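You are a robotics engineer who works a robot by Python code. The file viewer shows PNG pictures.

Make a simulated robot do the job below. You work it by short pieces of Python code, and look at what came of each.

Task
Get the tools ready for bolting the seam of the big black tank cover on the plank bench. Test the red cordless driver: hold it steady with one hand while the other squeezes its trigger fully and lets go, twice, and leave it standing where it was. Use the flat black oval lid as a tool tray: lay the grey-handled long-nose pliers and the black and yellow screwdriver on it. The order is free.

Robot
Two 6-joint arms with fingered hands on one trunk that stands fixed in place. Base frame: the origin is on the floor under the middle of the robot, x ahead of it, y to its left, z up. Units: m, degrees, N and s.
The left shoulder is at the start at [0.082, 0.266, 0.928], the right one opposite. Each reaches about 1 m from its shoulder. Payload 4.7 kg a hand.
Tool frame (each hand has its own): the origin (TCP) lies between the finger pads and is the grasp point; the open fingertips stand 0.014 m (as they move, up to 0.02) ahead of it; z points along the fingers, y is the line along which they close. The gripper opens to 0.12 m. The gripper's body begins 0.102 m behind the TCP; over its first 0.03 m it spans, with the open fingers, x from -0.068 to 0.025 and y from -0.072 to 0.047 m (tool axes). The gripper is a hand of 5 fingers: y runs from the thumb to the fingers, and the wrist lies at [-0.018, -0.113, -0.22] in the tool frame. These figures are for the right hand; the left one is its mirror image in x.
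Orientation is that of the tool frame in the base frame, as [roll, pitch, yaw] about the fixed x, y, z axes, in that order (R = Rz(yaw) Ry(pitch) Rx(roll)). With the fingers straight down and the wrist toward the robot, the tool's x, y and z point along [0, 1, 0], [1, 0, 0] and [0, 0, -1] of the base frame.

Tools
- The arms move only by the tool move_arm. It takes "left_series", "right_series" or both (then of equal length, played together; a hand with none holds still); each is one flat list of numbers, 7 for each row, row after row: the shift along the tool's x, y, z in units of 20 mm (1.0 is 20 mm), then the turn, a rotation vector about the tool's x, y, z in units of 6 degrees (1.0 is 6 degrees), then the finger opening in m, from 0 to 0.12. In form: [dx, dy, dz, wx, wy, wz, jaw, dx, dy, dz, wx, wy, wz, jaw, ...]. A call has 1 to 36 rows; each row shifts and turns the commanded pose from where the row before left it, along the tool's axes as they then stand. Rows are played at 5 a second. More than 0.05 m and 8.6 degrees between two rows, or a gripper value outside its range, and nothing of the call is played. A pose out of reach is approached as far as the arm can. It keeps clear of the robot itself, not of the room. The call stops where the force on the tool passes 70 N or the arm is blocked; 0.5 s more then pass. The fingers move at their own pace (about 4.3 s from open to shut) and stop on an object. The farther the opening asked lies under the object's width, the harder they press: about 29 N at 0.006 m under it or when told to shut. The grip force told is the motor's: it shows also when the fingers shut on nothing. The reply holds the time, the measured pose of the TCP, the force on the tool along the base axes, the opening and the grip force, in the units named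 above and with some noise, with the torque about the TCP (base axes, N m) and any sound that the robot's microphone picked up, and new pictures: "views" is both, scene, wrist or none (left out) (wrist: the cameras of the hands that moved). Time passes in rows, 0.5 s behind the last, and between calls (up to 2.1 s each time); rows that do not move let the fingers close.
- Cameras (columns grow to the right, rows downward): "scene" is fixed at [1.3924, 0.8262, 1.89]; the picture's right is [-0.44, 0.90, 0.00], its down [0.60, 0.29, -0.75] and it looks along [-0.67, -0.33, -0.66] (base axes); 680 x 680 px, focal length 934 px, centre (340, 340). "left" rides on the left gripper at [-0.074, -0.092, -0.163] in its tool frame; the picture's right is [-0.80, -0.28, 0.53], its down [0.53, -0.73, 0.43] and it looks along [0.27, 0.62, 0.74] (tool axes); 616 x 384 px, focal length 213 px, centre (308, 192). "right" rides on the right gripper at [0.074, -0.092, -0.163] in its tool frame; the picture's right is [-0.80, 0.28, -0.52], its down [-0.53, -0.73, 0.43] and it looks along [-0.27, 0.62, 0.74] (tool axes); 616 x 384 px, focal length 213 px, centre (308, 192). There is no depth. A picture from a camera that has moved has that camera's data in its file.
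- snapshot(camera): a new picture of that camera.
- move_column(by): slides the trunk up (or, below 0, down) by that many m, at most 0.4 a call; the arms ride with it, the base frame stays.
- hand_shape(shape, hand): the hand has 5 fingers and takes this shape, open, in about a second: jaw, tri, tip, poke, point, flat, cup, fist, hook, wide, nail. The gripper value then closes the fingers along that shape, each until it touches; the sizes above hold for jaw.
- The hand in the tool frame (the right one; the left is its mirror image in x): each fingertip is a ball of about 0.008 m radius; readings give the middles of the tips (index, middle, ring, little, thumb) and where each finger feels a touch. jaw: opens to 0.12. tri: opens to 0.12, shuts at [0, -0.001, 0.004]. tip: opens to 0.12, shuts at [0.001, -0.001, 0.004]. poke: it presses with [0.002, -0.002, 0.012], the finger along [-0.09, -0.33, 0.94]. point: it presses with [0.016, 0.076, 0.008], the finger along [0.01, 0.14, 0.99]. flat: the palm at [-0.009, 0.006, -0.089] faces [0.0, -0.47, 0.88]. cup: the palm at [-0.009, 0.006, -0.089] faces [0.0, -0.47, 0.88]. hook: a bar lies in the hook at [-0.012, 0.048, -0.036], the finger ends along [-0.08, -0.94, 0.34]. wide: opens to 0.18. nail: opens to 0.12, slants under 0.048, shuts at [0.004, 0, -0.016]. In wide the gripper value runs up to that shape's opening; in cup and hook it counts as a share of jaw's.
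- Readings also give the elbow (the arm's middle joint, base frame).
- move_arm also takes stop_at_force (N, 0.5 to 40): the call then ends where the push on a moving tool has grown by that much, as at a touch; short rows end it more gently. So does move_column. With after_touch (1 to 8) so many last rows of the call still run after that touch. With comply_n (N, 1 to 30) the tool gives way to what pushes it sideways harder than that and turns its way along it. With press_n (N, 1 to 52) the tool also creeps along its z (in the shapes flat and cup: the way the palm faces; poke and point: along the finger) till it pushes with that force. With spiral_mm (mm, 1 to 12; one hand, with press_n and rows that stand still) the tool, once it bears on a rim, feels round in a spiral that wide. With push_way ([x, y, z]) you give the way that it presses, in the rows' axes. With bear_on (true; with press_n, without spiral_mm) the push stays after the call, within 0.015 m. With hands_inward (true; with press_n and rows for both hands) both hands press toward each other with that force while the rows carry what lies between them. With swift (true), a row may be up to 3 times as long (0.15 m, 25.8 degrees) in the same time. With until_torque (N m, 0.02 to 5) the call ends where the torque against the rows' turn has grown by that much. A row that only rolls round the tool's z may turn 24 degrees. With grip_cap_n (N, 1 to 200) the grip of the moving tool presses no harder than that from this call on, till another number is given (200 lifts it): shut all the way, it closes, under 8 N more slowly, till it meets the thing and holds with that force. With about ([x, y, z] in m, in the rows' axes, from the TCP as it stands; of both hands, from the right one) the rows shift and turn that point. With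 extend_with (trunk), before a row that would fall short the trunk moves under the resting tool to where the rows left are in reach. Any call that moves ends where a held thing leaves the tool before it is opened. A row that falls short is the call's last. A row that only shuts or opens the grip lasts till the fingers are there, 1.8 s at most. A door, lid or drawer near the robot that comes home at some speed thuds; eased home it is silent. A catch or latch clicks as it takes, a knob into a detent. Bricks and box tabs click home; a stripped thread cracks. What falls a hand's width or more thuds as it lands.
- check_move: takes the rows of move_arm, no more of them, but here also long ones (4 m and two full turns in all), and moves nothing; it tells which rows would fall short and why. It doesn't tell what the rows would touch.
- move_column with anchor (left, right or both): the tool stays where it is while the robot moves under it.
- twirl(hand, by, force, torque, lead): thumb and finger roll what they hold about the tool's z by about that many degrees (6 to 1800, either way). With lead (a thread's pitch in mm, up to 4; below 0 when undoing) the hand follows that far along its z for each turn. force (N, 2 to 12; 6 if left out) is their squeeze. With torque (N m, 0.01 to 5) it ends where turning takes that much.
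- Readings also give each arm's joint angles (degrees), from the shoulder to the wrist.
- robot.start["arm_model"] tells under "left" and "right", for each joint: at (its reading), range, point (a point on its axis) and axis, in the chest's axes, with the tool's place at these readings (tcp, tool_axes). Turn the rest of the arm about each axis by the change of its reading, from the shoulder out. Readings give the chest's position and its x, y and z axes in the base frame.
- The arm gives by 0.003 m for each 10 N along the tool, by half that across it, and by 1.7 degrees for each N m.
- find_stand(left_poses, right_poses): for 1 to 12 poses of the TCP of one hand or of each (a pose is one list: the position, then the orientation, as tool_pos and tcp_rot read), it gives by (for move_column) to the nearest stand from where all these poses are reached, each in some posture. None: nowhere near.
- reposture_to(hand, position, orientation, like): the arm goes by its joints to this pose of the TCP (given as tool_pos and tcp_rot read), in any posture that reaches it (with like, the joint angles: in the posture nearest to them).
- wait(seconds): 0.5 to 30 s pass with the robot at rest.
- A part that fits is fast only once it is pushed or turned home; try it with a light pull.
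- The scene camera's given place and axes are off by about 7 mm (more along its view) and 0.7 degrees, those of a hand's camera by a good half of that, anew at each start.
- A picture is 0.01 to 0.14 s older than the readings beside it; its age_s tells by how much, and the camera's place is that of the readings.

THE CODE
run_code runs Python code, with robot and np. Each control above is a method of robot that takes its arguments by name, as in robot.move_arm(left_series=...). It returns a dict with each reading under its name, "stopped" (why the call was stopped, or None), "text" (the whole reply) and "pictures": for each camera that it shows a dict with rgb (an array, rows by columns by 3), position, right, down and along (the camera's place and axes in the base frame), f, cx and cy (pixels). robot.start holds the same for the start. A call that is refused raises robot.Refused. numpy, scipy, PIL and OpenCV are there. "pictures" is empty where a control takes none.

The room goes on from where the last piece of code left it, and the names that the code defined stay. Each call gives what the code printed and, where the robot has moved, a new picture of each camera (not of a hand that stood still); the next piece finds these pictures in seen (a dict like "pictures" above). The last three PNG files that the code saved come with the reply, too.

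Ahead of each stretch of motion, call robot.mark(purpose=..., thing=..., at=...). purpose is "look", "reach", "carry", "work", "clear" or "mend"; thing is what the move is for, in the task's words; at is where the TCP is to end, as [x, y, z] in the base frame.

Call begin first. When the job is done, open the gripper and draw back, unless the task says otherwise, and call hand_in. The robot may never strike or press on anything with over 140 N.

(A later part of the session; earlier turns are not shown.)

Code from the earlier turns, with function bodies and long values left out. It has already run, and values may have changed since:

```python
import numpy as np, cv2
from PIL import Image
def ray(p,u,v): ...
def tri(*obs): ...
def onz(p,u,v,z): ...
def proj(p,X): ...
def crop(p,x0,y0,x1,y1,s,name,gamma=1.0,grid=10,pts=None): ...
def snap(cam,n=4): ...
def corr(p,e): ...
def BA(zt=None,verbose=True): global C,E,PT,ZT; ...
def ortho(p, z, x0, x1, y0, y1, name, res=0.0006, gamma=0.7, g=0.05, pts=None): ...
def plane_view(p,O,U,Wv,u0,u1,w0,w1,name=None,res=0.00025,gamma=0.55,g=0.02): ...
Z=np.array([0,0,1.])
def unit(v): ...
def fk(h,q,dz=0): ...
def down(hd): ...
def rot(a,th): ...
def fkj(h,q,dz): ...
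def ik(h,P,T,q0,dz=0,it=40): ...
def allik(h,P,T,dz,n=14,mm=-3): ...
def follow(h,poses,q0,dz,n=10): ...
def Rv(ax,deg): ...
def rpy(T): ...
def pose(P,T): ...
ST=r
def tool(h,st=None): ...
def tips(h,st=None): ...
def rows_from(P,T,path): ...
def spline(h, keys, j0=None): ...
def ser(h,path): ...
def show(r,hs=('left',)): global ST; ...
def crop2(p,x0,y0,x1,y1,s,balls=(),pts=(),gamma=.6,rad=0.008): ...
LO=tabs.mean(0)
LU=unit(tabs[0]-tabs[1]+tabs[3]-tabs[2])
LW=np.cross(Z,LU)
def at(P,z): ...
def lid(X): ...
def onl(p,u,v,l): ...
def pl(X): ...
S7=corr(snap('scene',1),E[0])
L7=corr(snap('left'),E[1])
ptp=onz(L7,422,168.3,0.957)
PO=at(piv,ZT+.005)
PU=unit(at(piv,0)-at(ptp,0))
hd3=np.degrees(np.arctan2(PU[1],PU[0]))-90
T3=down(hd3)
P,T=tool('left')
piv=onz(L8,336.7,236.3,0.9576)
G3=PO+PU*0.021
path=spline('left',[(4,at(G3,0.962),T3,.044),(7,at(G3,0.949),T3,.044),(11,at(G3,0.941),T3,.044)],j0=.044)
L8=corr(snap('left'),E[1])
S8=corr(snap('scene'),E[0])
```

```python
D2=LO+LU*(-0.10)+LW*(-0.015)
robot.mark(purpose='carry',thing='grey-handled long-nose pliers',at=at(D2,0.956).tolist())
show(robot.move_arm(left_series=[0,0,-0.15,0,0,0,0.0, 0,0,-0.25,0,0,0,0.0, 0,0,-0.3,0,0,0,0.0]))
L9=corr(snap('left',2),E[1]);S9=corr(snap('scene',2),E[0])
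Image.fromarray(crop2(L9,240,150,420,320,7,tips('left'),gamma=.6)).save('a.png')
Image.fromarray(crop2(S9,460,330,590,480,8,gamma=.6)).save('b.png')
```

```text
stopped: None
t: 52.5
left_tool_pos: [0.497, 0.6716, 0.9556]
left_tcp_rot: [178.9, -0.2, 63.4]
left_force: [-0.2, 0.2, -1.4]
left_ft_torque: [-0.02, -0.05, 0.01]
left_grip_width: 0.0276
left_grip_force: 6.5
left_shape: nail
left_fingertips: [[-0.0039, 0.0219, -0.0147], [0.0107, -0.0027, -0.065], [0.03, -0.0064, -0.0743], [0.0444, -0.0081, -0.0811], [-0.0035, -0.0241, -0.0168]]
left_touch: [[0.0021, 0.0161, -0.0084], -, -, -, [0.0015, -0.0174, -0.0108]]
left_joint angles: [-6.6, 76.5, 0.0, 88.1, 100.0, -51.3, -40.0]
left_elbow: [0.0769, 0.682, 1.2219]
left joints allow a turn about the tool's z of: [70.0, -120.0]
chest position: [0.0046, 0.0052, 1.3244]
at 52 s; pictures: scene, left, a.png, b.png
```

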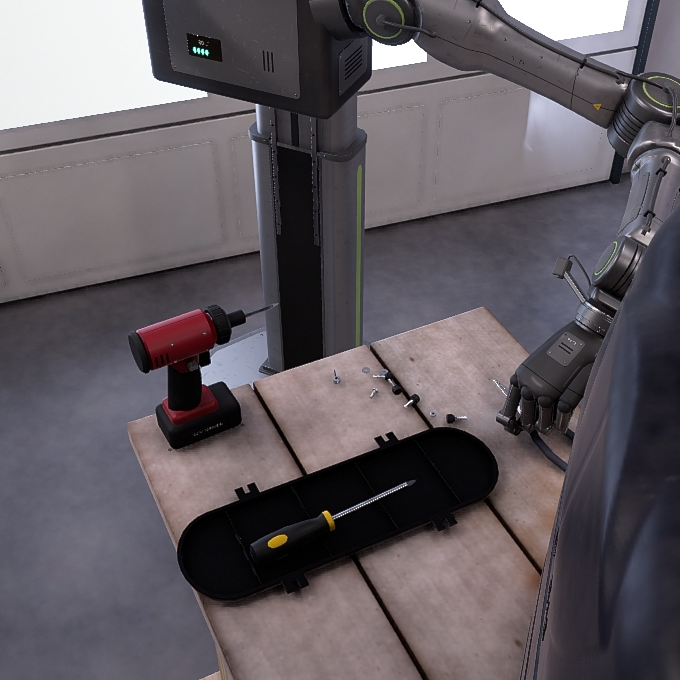

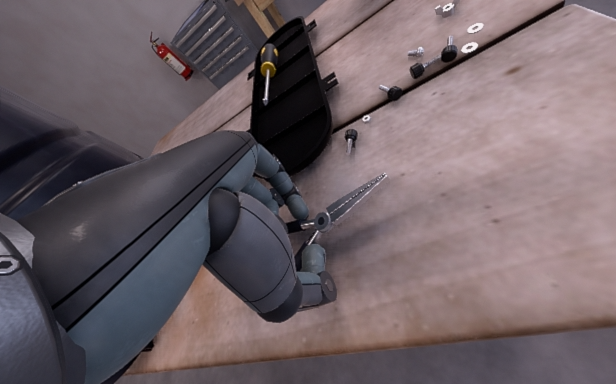

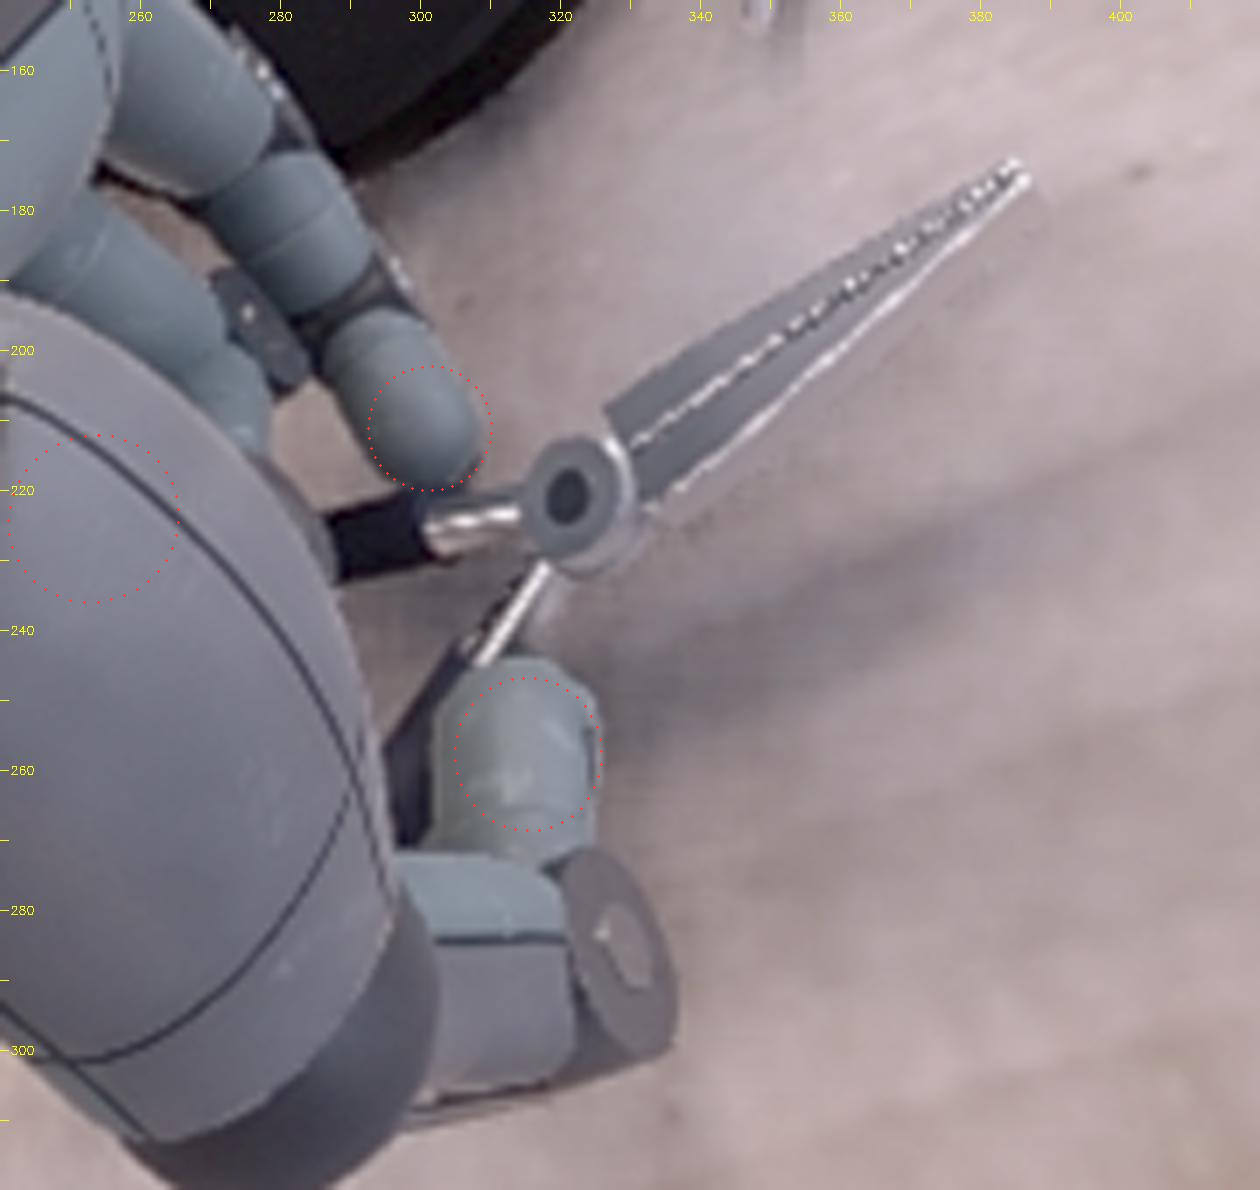

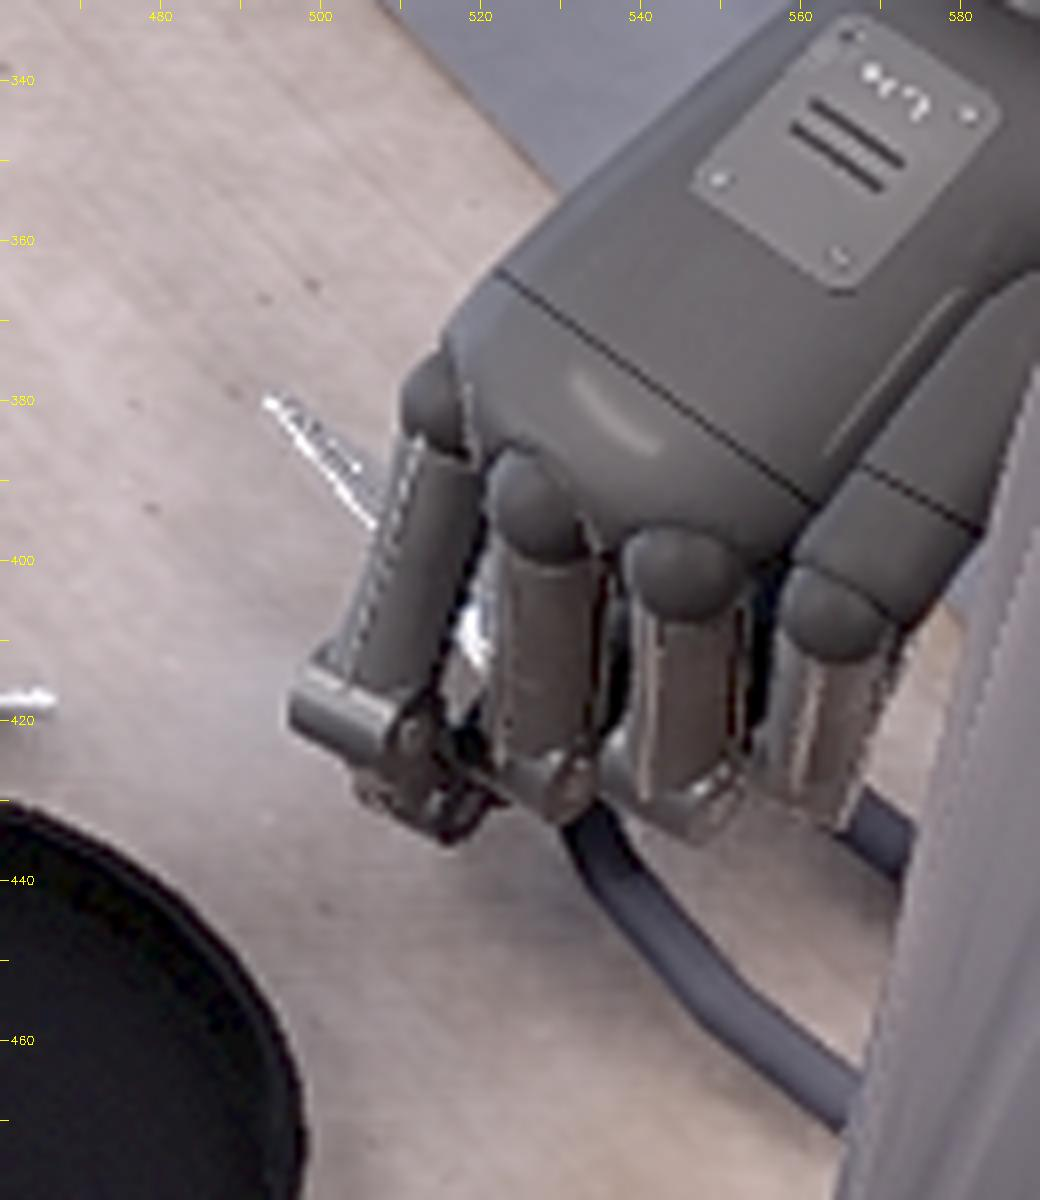

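```python
P,T=tool('left');print(lid(P))
hdL=np.degrees(np.arctan2(LW[1],LW[0]));rotn=hdL-hd3;print(rotn)
def L3d(l,w,z): return at(LO+LU*l+LW*w,z)
robot.mark(purpose='carry',thing='grey-handled long-nose pliers',at=L3d(-0.116,-0.003,0.957).tolist())
path=spline('left',[(3,L3d(-0.29,-0.014,0.966),Rv(Z,10)@T,0.0),(8,L3d(-0.265,-0.008,0.970),Rv(Z,48)@T,0.0),(13,L3d(-0.215,-0.003,0.970),Rv(Z,rotn)@T,0.0),(21,L3d(-0.118,-0.003,0.969),Rv(Z,rotn)@T,0.0)])
print(robot.check_move(left_series=ser('left',path))['text'])
show(robot.move_arm(left_series=ser('left',path)))
L9=corr(snap('left',2),E[1]);S9=corr(snap('scene',2),E[0])
Image.fromarray(crop2(L9,200,110,480,384,5,gamma=.5)).save('a.png')
Image.fromarray(crop2(S9,330,380,540,550,6,gamma=.5)).save('b.png')
```

```text
[-0.2947 -0.0157  0.0072]
77.8075159888553
Traceback (most recent call last):
  File "code32", line 7, in <module>
    print(robot.check_move(left_series=ser('left',path))['text'])
                                       ~~~^^^^^^^^^^^^^
  File "code17", line 17, in ser
    def ser(h,path): return rows_from(*tool(h),path)
                            ~~~~~~~~~^^^^^^^^^^^^^^^
  File "code17", line 7, in rows_from
    assert np.linalg.norm(d)<0.0499 and np.linalg.norm(w)<8.55,(np.linalg.norm(d),np.linalg.norm(w))
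           ^^^^^^^^^^^^^^^^^^^^^^^^^^^^^^^^^^^^^^^^^^^^^^^^^^^
AssertionError: (np.float64(0.00548279611705479), np.float64(8.567209785775942))
at 52 s; pictures: none, as the robot has not moved
```

```python
path=spline('left',[(3,L3d(-0.29,-0.014,0.966),Rv(Z,10)@T,0.0),(8,L3d(-0.268,-0.008,0.970),Rv(Z,44)@T,0.0),(14,L3d(-0.215,-0.003,0.970),Rv(Z,rotn-2)@T,0.0),(22,L3d(-0.118,-0.003,0.969),Rv(Z,rotn)@T,0.0)])
ck=robot.check_move(left_series=ser('left',path))['text'];print(ck)
assert ck.startswith('every row')
show(robot.move_arm(left_series=ser('left',path)))
L9=corr(snap('left',2),E[1]);S9=corr(snap('scene',2),E[0])
Image.fromarray(crop2(L9,200,110,480,384,5,gamma=.5)).save('a.png')
Image.fromarray(crop2(S9,330,380,540,550,6,gamma=.5)).save('b.png')
```

```text
every row is in reach
left fingertips at the last pose, as now bent (base frame): [[0.66, 0.587, 0.986], [0.633, 0.575, 1.035], [0.616, 0.585, 1.044], [0.604, 0.591, 1.051], [0.631, 0.551, 0.987]]
stopped: stopped in row 5 (left hand): the held thing left the tool; the commanded pose is now the measured one
t: 53.9
left_tool_pos: [0.5049, 0.6694, 0.968]
left_tcp_rot: [178.9, -0.2, 79.2]
left_force: [-0.7, -0.5, 0.1]
left_ft_torque: [0.01, -0.02, -0.01]
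left_grip_width: 0.0084
left_grip_force: 0.0
left_shape: nail
left_fingertips: [[-0.0038, 0.0109, -0.0133], [0.0099, -0.0053, -0.0565], [0.0301, -0.0079, -0.0662], [0.0433, -0.0099, -0.0736], [-0.0026, -0.0157, -0.016]]
left_joint angles: [-9.6, 79.1, 0.0, 95.7, 85.1, -44.1, -11.4]
left_elbow: [0.065, 0.6881, 1.2415]
left joints allow a turn about the tool's z of: [90.0, -100.0]
chest position: [0.0043, 0.0049, 1.3244]
stopped in row 5 (left hand): the held thing left the tool; the commanded pose is now the measured one
at 54 s; pictures: scene, left, a.png, b.png
```

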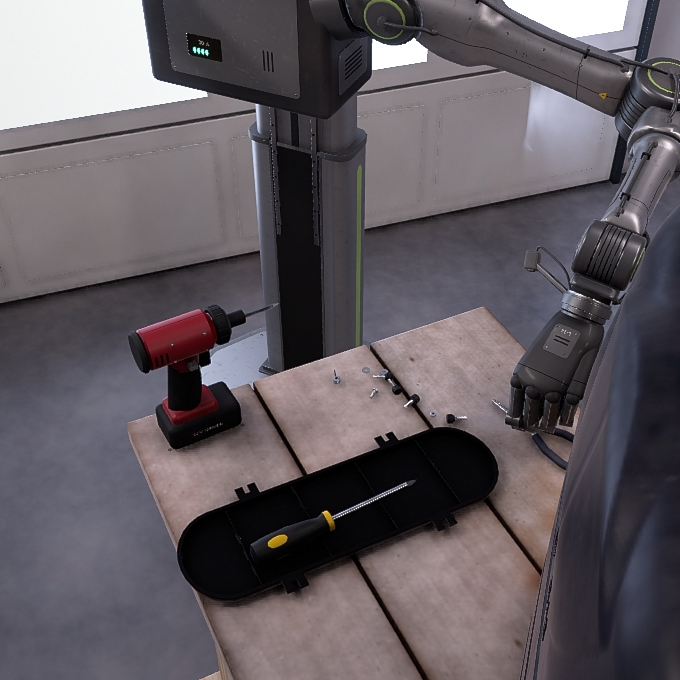

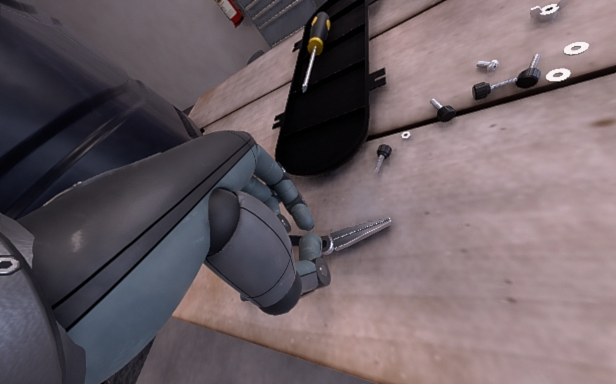

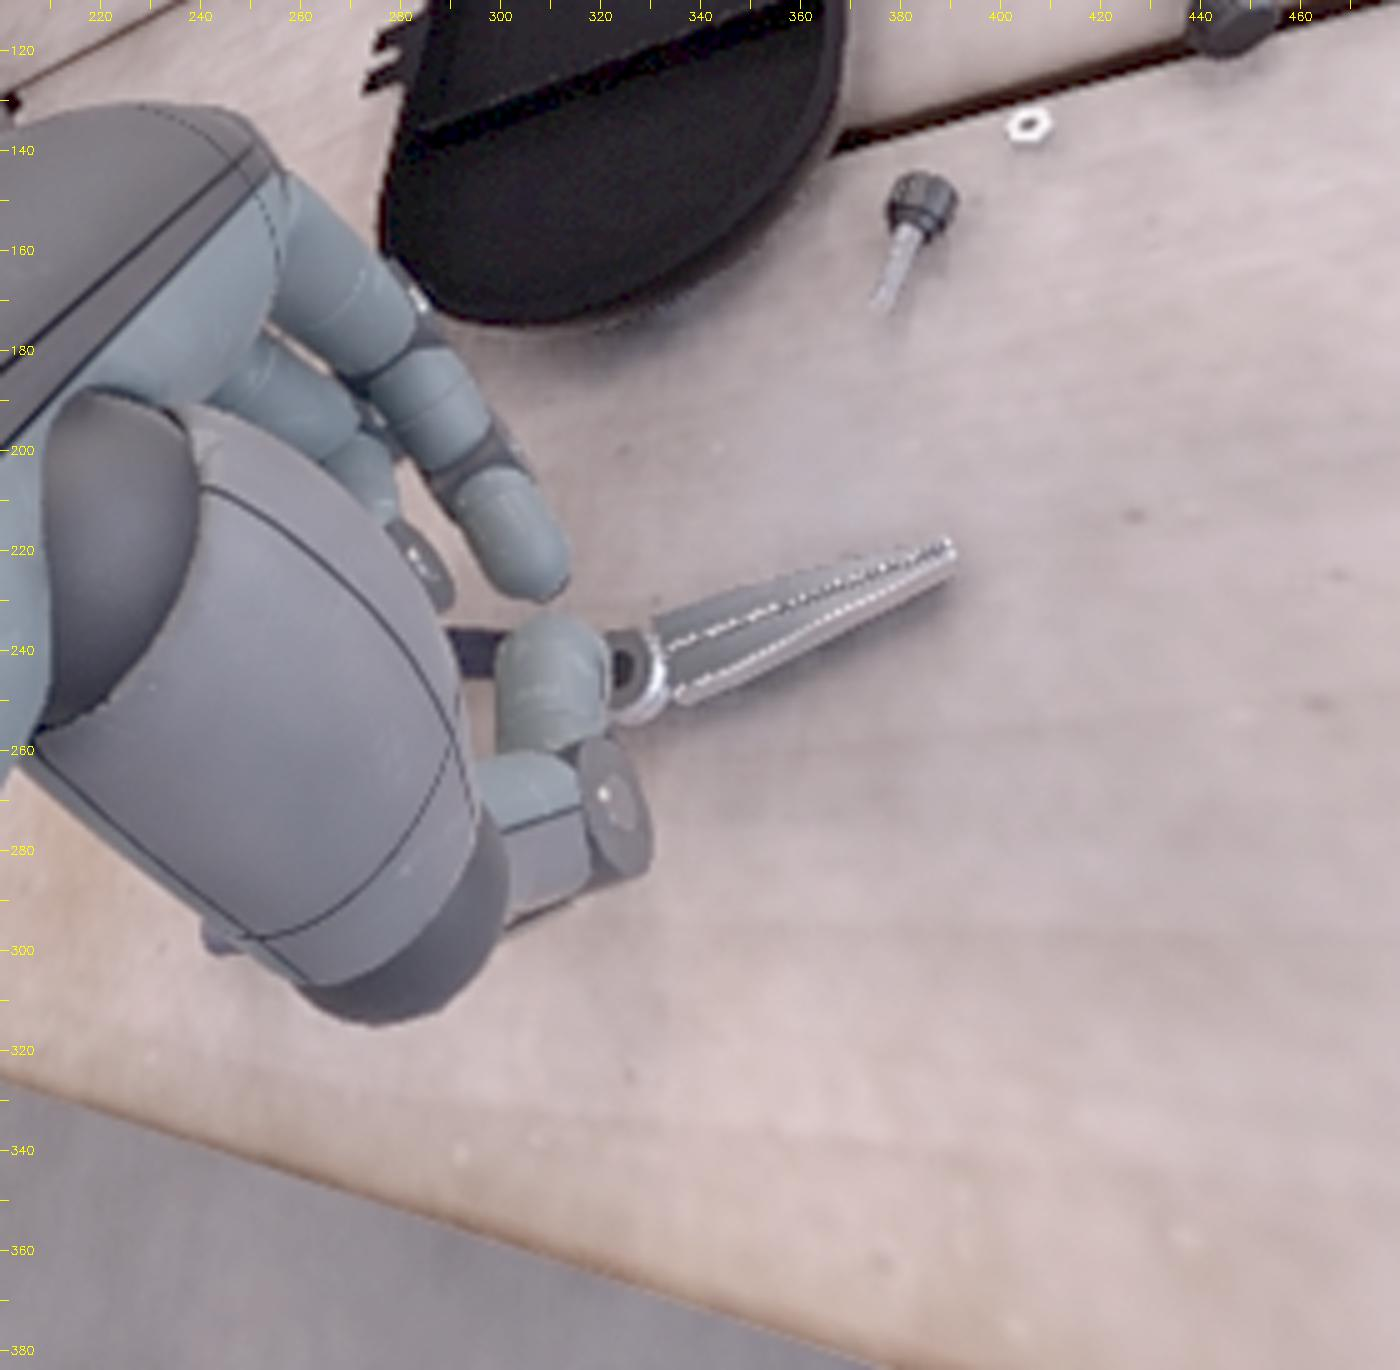

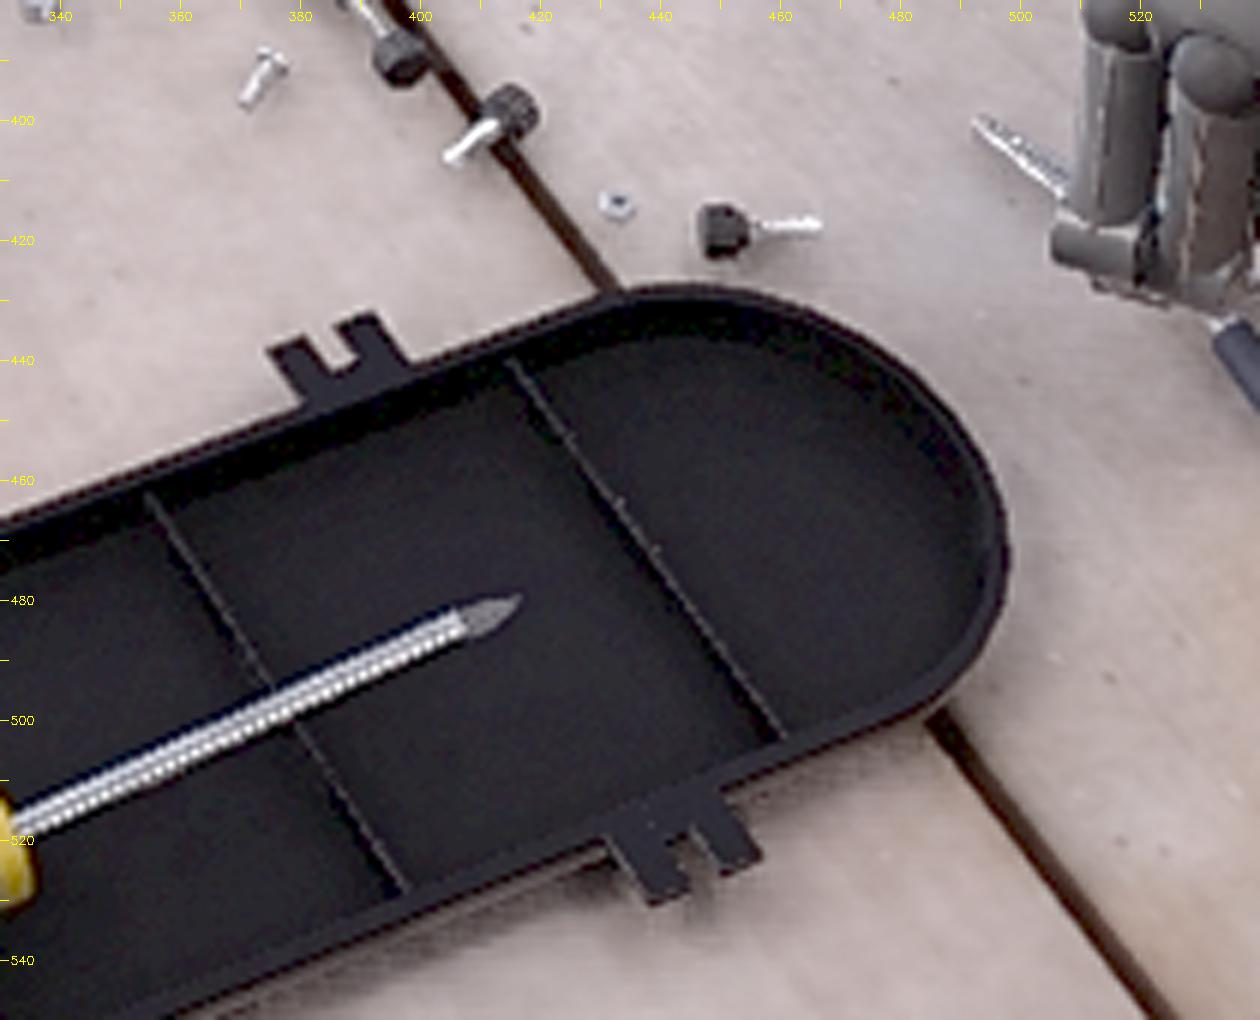

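```python
piv=onz(L9,324,243.5,0.9576);ptp=onz(L9,390,219.5,0.957);print(piv,ptp,onz(S9,492,400,0.957),lid(piv))
PO=at(piv,ZT+.005);PU=unit(at(piv,0)-at(ptp,0));PW=np.cross(Z,PU);hd3=np.degrees(np.arctan2(PU[1],PU[0]))-90;print(hd3)
T3=down(hd3)@Rv([1,0,0],-2.5);G3=PO+PU*0.0015
robot.mark(purpose='mend',thing='grey-handled long-nose pliers',at=at(G3,0.944).tolist())
path=spline('left',[(5,at(G3,0.963),T3,.032),(8,at(G3,0.949),T3,.032),(11,at(G3,0.942),T3,.032)],j0=.01)
show(robot.move_arm(left_series=ser('left',path),stop_at_force=2.5))
print([pl(t) for t in tips('left')[[0,4]]])
L8=corr(snap('left'),E[1])
Image.fromarray(crop2(L8,240,160,400,300,8,tips('left'),gamma=.6)).save('a.png')
```

```text
[0.4995 0.6655 0.9576] [0.4779 0.608  0.957 ] [0.4772 0.6054 0.957 ] [-0.2889 -0.0189  0.0092]
-20.588798138755763
stopped: stopped in row 11 (left hand): the force on the tool changed by as much as was asked; the commanded pose now lies on the row's line, as far along as the tool got
t: 57.1
left_tool_pos: [0.4998, 0.664, 0.9444]
left_tcp_rot: [177.8, 0.2, 69.3]
left_force: [1.3, -0.4, -0.1]
left_ft_torque: [0.02, -0.03, 0.02]
left_grip_width: 0.033
left_grip_force: 0.0
left_shape: nail
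left_fingertips: [[-0.0033, 0.0242, -0.0153], [0.0099, -0.0039, -0.0558], [0.0301, -0.0079, -0.0662], [0.0433, -0.0099, -0.0736], [-0.0022, -0.0259, -0.017]]
left_joint angles: [-8.2, 75.3, 0.0, 90.8, 94.5, -46.8, -31.1]
left_elbow: [0.0667, 0.6811, 1.2163]
left joints allow a turn about the tool's z of: [80.0, -110.0]
chest position: [0.0045, 0.005, 1.3244]
stopped in row 11 (left hand): the force on the tool changed by as much as was asked; the commanded pose now lies on the row's line, as far along as the tool got
[array([-0.0046, -0.0244,  0.0122]), array([-0.0034,  0.0257,  0.012 ])]
at 57 s; pictures: scene, left, a.png
```

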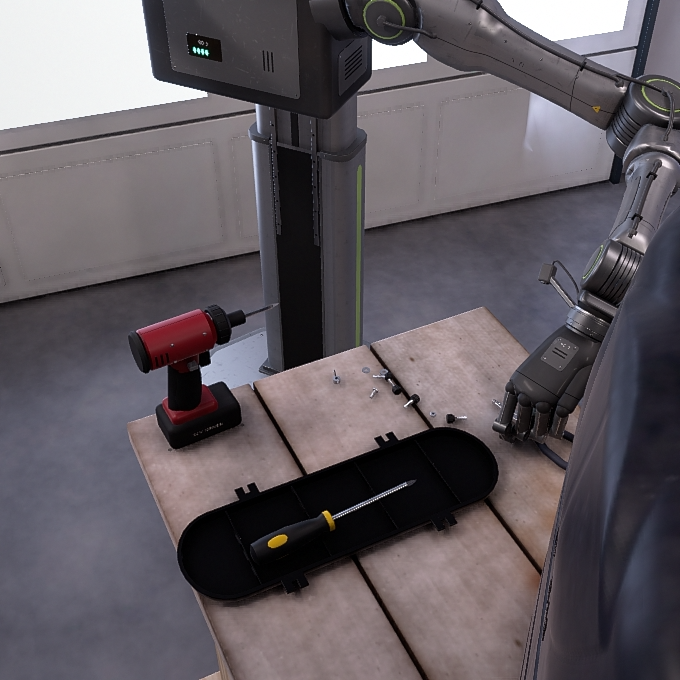

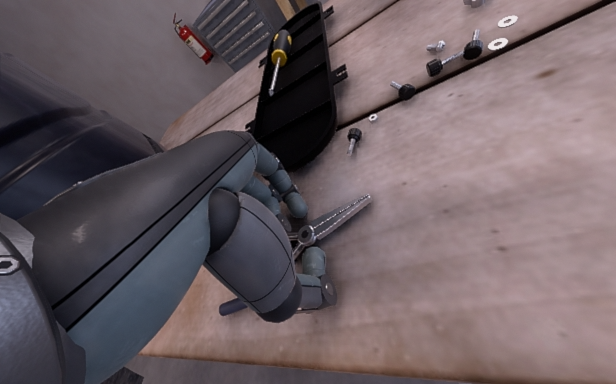

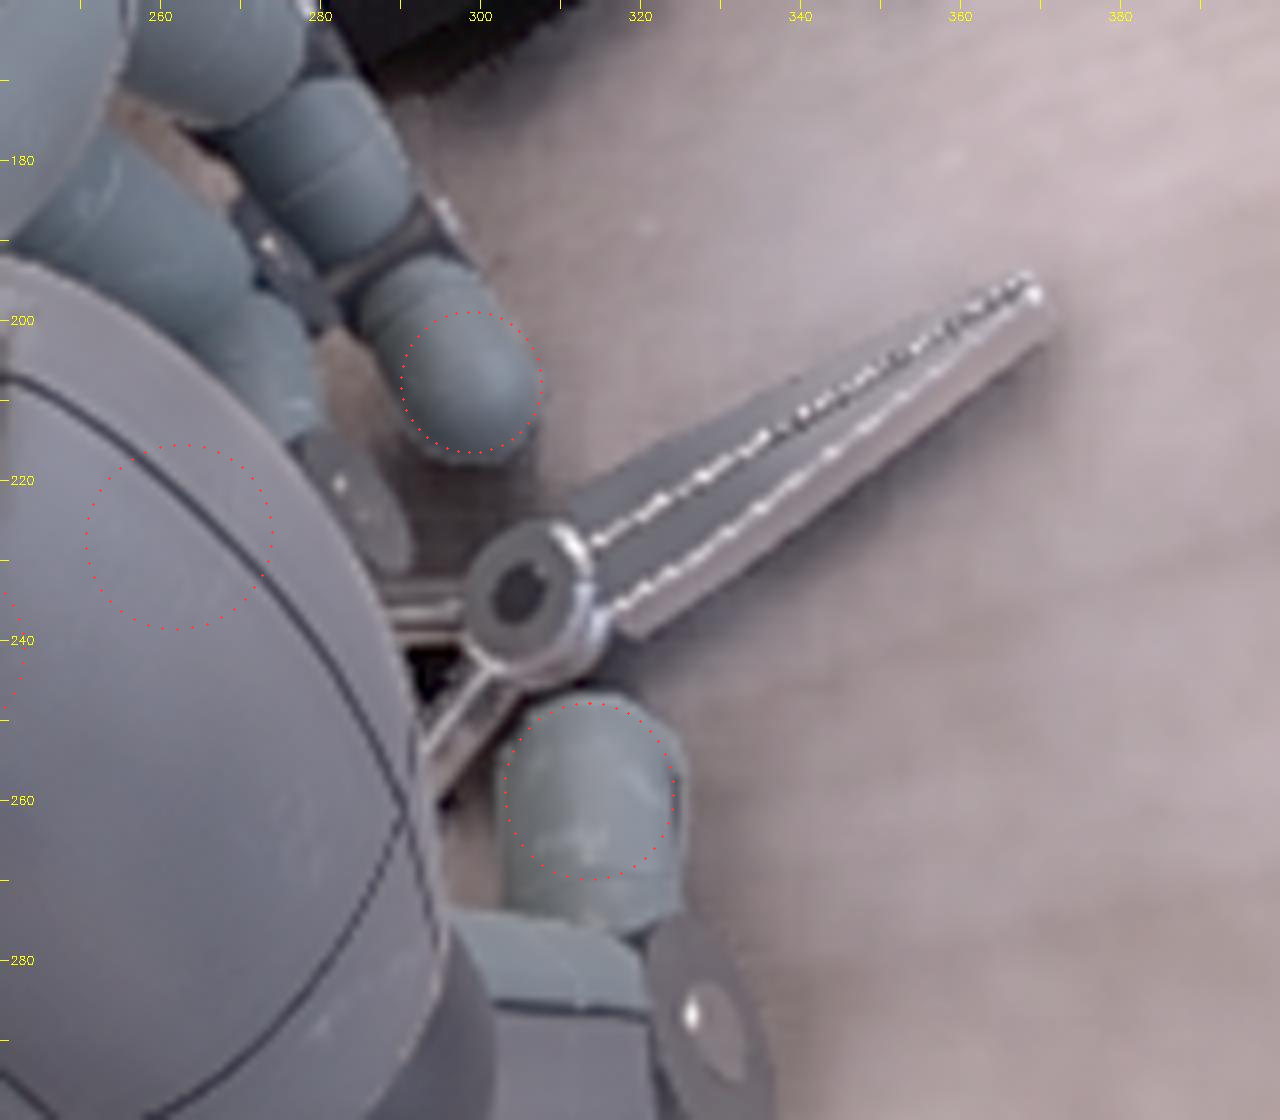

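```python
print(pl(onz(L8,305,234.3,0.9576)))
show(robot.move_arm(left_series=[0.12,0,0,0,0,0,0.032]+[0,0,0,0,0,0,0.032]*3,press_n=5))
print([pl(t) for t in tips('left')[[0,4]]])
show(robot.move_arm(left_series=[0,0,0,0,0,0,0.0]*2,press_n=4,grip_cap_n=6))
print([pl(t) for t in tips('left')[[0,4]]])
L8=corr(snap('left',2),E[1]);ST8=ST
Image.fromarray(crop2(L8,240,160,400,300,8,tips('left'),gamma=.6)).save('a.png')
```

```text
[-0.0012  0.0013  0.0092]
stopped: None
t: 58.1
left_tool_pos: [0.4986, 0.6666, 0.9423]
left_tcp_rot: [177.9, 0.1, 69.3]
left_force: [-1.0, -0.5, 6.3]
left_mean force: [-1.5, -0.14, 4.42]
left_ft_torque: [0.05, 0.15, 0.04]
left_grip_width: 0.0321
left_grip_force: 0.0
left_shape: nail
left_fingertips: [[-0.0033, 0.0242, -0.0153], [0.0099, -0.0039, -0.0558], [0.0301, -0.0079, -0.0662], [0.0433, -0.0099, -0.0736], [-0.0036, -0.0248, -0.0176]]
left_touch: [-, -, -, -, [-0.0017, -0.0269, -0.0077]]
left_joint angles: [-7.8, 75.0, 0.0, 90.1, 94.5, -47.3, -31.7]
left_elbow: [0.069, 0.6808, 1.2112]
left joints allow a turn about the tool's z of: [80.0, -110.0]
chest position: [0.0028, 0.004, 1.325]
[array([-0.0026, -0.0224,  0.0101]), array([-0.0028,  0.0267,  0.0106])]
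stopped: None
t: 60.2
left_tool_pos: [0.5013, 0.668, 0.9429]
left_tcp_rot: [177.7, 0.1, 69.3]
left_force: [-0.3, 1.1, 4.5]
left_mean force: [0.27, 0.17, 3.22]
left_ft_torque: [-0.01, 0.03, 0.03]
left_grip_width: 0.0124
left_grip_force: 6.2
left_shape: nail
left_fingertips: [[-0.004, 0.0123, -0.0155], [0.0104, -0.0045, -0.0669], [0.0288, -0.0065, -0.0746], [0.043, -0.0085, -0.0811], [-0.0033, -0.0174, -0.0166]]
left_touch: [[-0.0051, 0.0054, -0.0129], -, -, -, [-0.0024, -0.0127, -0.0136]]
left_joint angles: [-7.8, 75.0, 0.0, 90.0, 94.8, -47.1, -32.0]
left_elbow: [0.069, 0.6808, 1.2112]
left joints allow a turn about the tool's z of: [80.0, -110.0]
chest position: [0.0036, 0.0041, 1.3243]
[array([-0.001 , -0.0125,  0.0105]), array([-0.0003,  0.0173,  0.0104])]
at 60 s; pictures: scene, left, a.png
```

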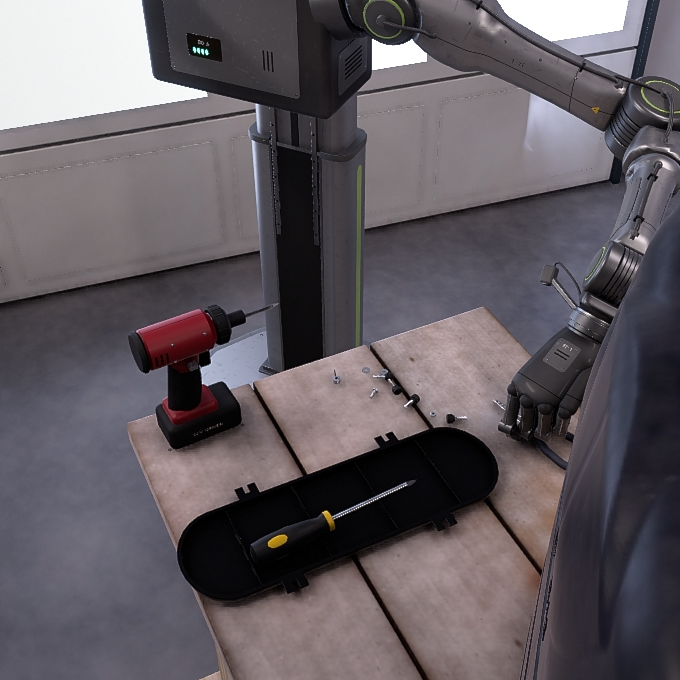

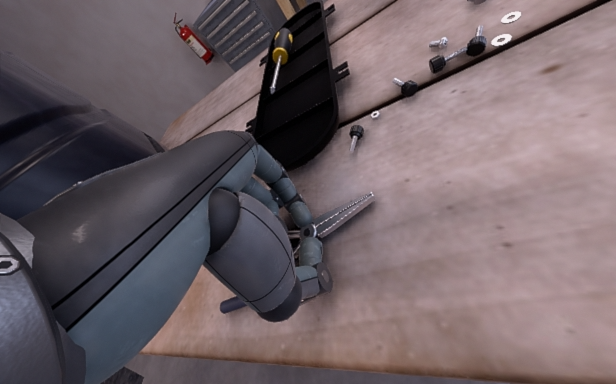

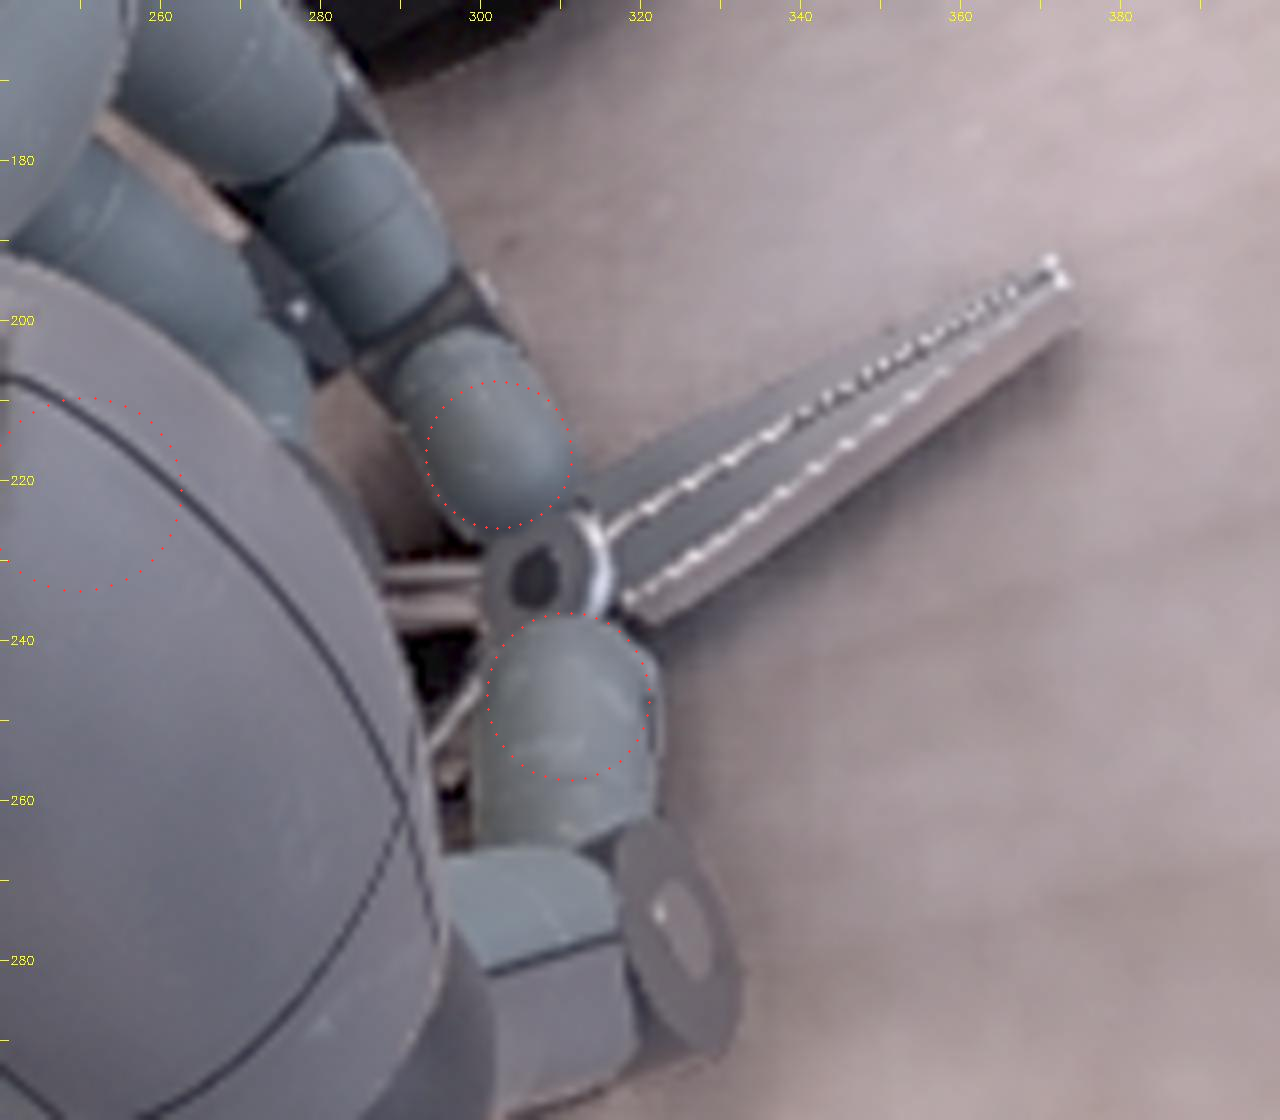

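```python
P,T=tool('left');HE=PO+PU*0.10
def arc(a,z): return at(HE+Rv(Z,a)@(P-HE),z)
print(lid(arc(40,0.96)),hdL-hd3)
robot.mark(purpose='carry',thing='grey-handled long-nose pliers',at=L3d(-0.113,-0.006,0.957).tolist())
path=spline('left',[(3,arc(3,0.963),Rv(Z,3)@T,0.0),(6,arc(22,0.966),Rv(Z,22)@T,0.0),(9,L3d(-0.213,0.015,0.966),Rv(Z,42)@T,0.0),(16,L3d(-0.114,-0.006,0.965),Rv(Z,hdL-hd3-2)@T,0.0)])
ck=robot.check_move(left_series=ser('left',path))['text'];print(ck)
assert ck.startswith('every row')
show(robot.move_arm(left_series=ser('left',path)))
L9=corr(snap('left',2),E[1]);S9=corr(snap('scene',2),E[0])
Image.fromarray(crop2(L9,200,110,480,384,5,gamma=.5)).save('a.png')
Image.fromarray(crop2(S9,350,380,580,550,6,gamma=.5)).save('b.png')
```

```text
[-0.237   0.0253  0.0116] 72.20277216446286
every row is in reach
left fingertips at the last pose, as now bent (base frame): [[0.655, 0.573, 0.979], [0.632, 0.568, 1.029], [0.615, 0.578, 1.037], [0.603, 0.586, 1.044], [0.634, 0.551, 0.98]]
stopped: None
t: 63.9
left_tool_pos: [0.6435, 0.5677, 0.9628]
left_tcp_rot: [177.5, 0.4, 139.4]
left_force: [-0.2, -0.4, -0.6]
left_ft_torque: [0.03, 0.02, 0.01]
left_grip_width: 0.0104
left_grip_force: 6.1
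left_shape: nail
left_fingertips: [[-0.004, 0.0123, -0.0155], [0.0105, -0.0033, -0.0702], [0.0301, -0.0055, -0.0777], [0.0442, -0.0077, -0.0837], [-0.0039, -0.0181, -0.0162]]
left_touch: [[-0.0045, 0.006, -0.0142], -, -, -, [-0.0037, -0.0105, -0.0149]]
left_joint angles: [21.4, 41.9, 0.0, 101.4, 11.1, -96.9, 53.7]
left_elbow: [0.2502, 0.5393, 1.0463]
left joints allow a turn about the tool's z of: [150.0, -30.0]
chest position: [0.0066, 0.0043, 1.3251]
at 64 s; pictures: scene, left, a.png, b.png
```

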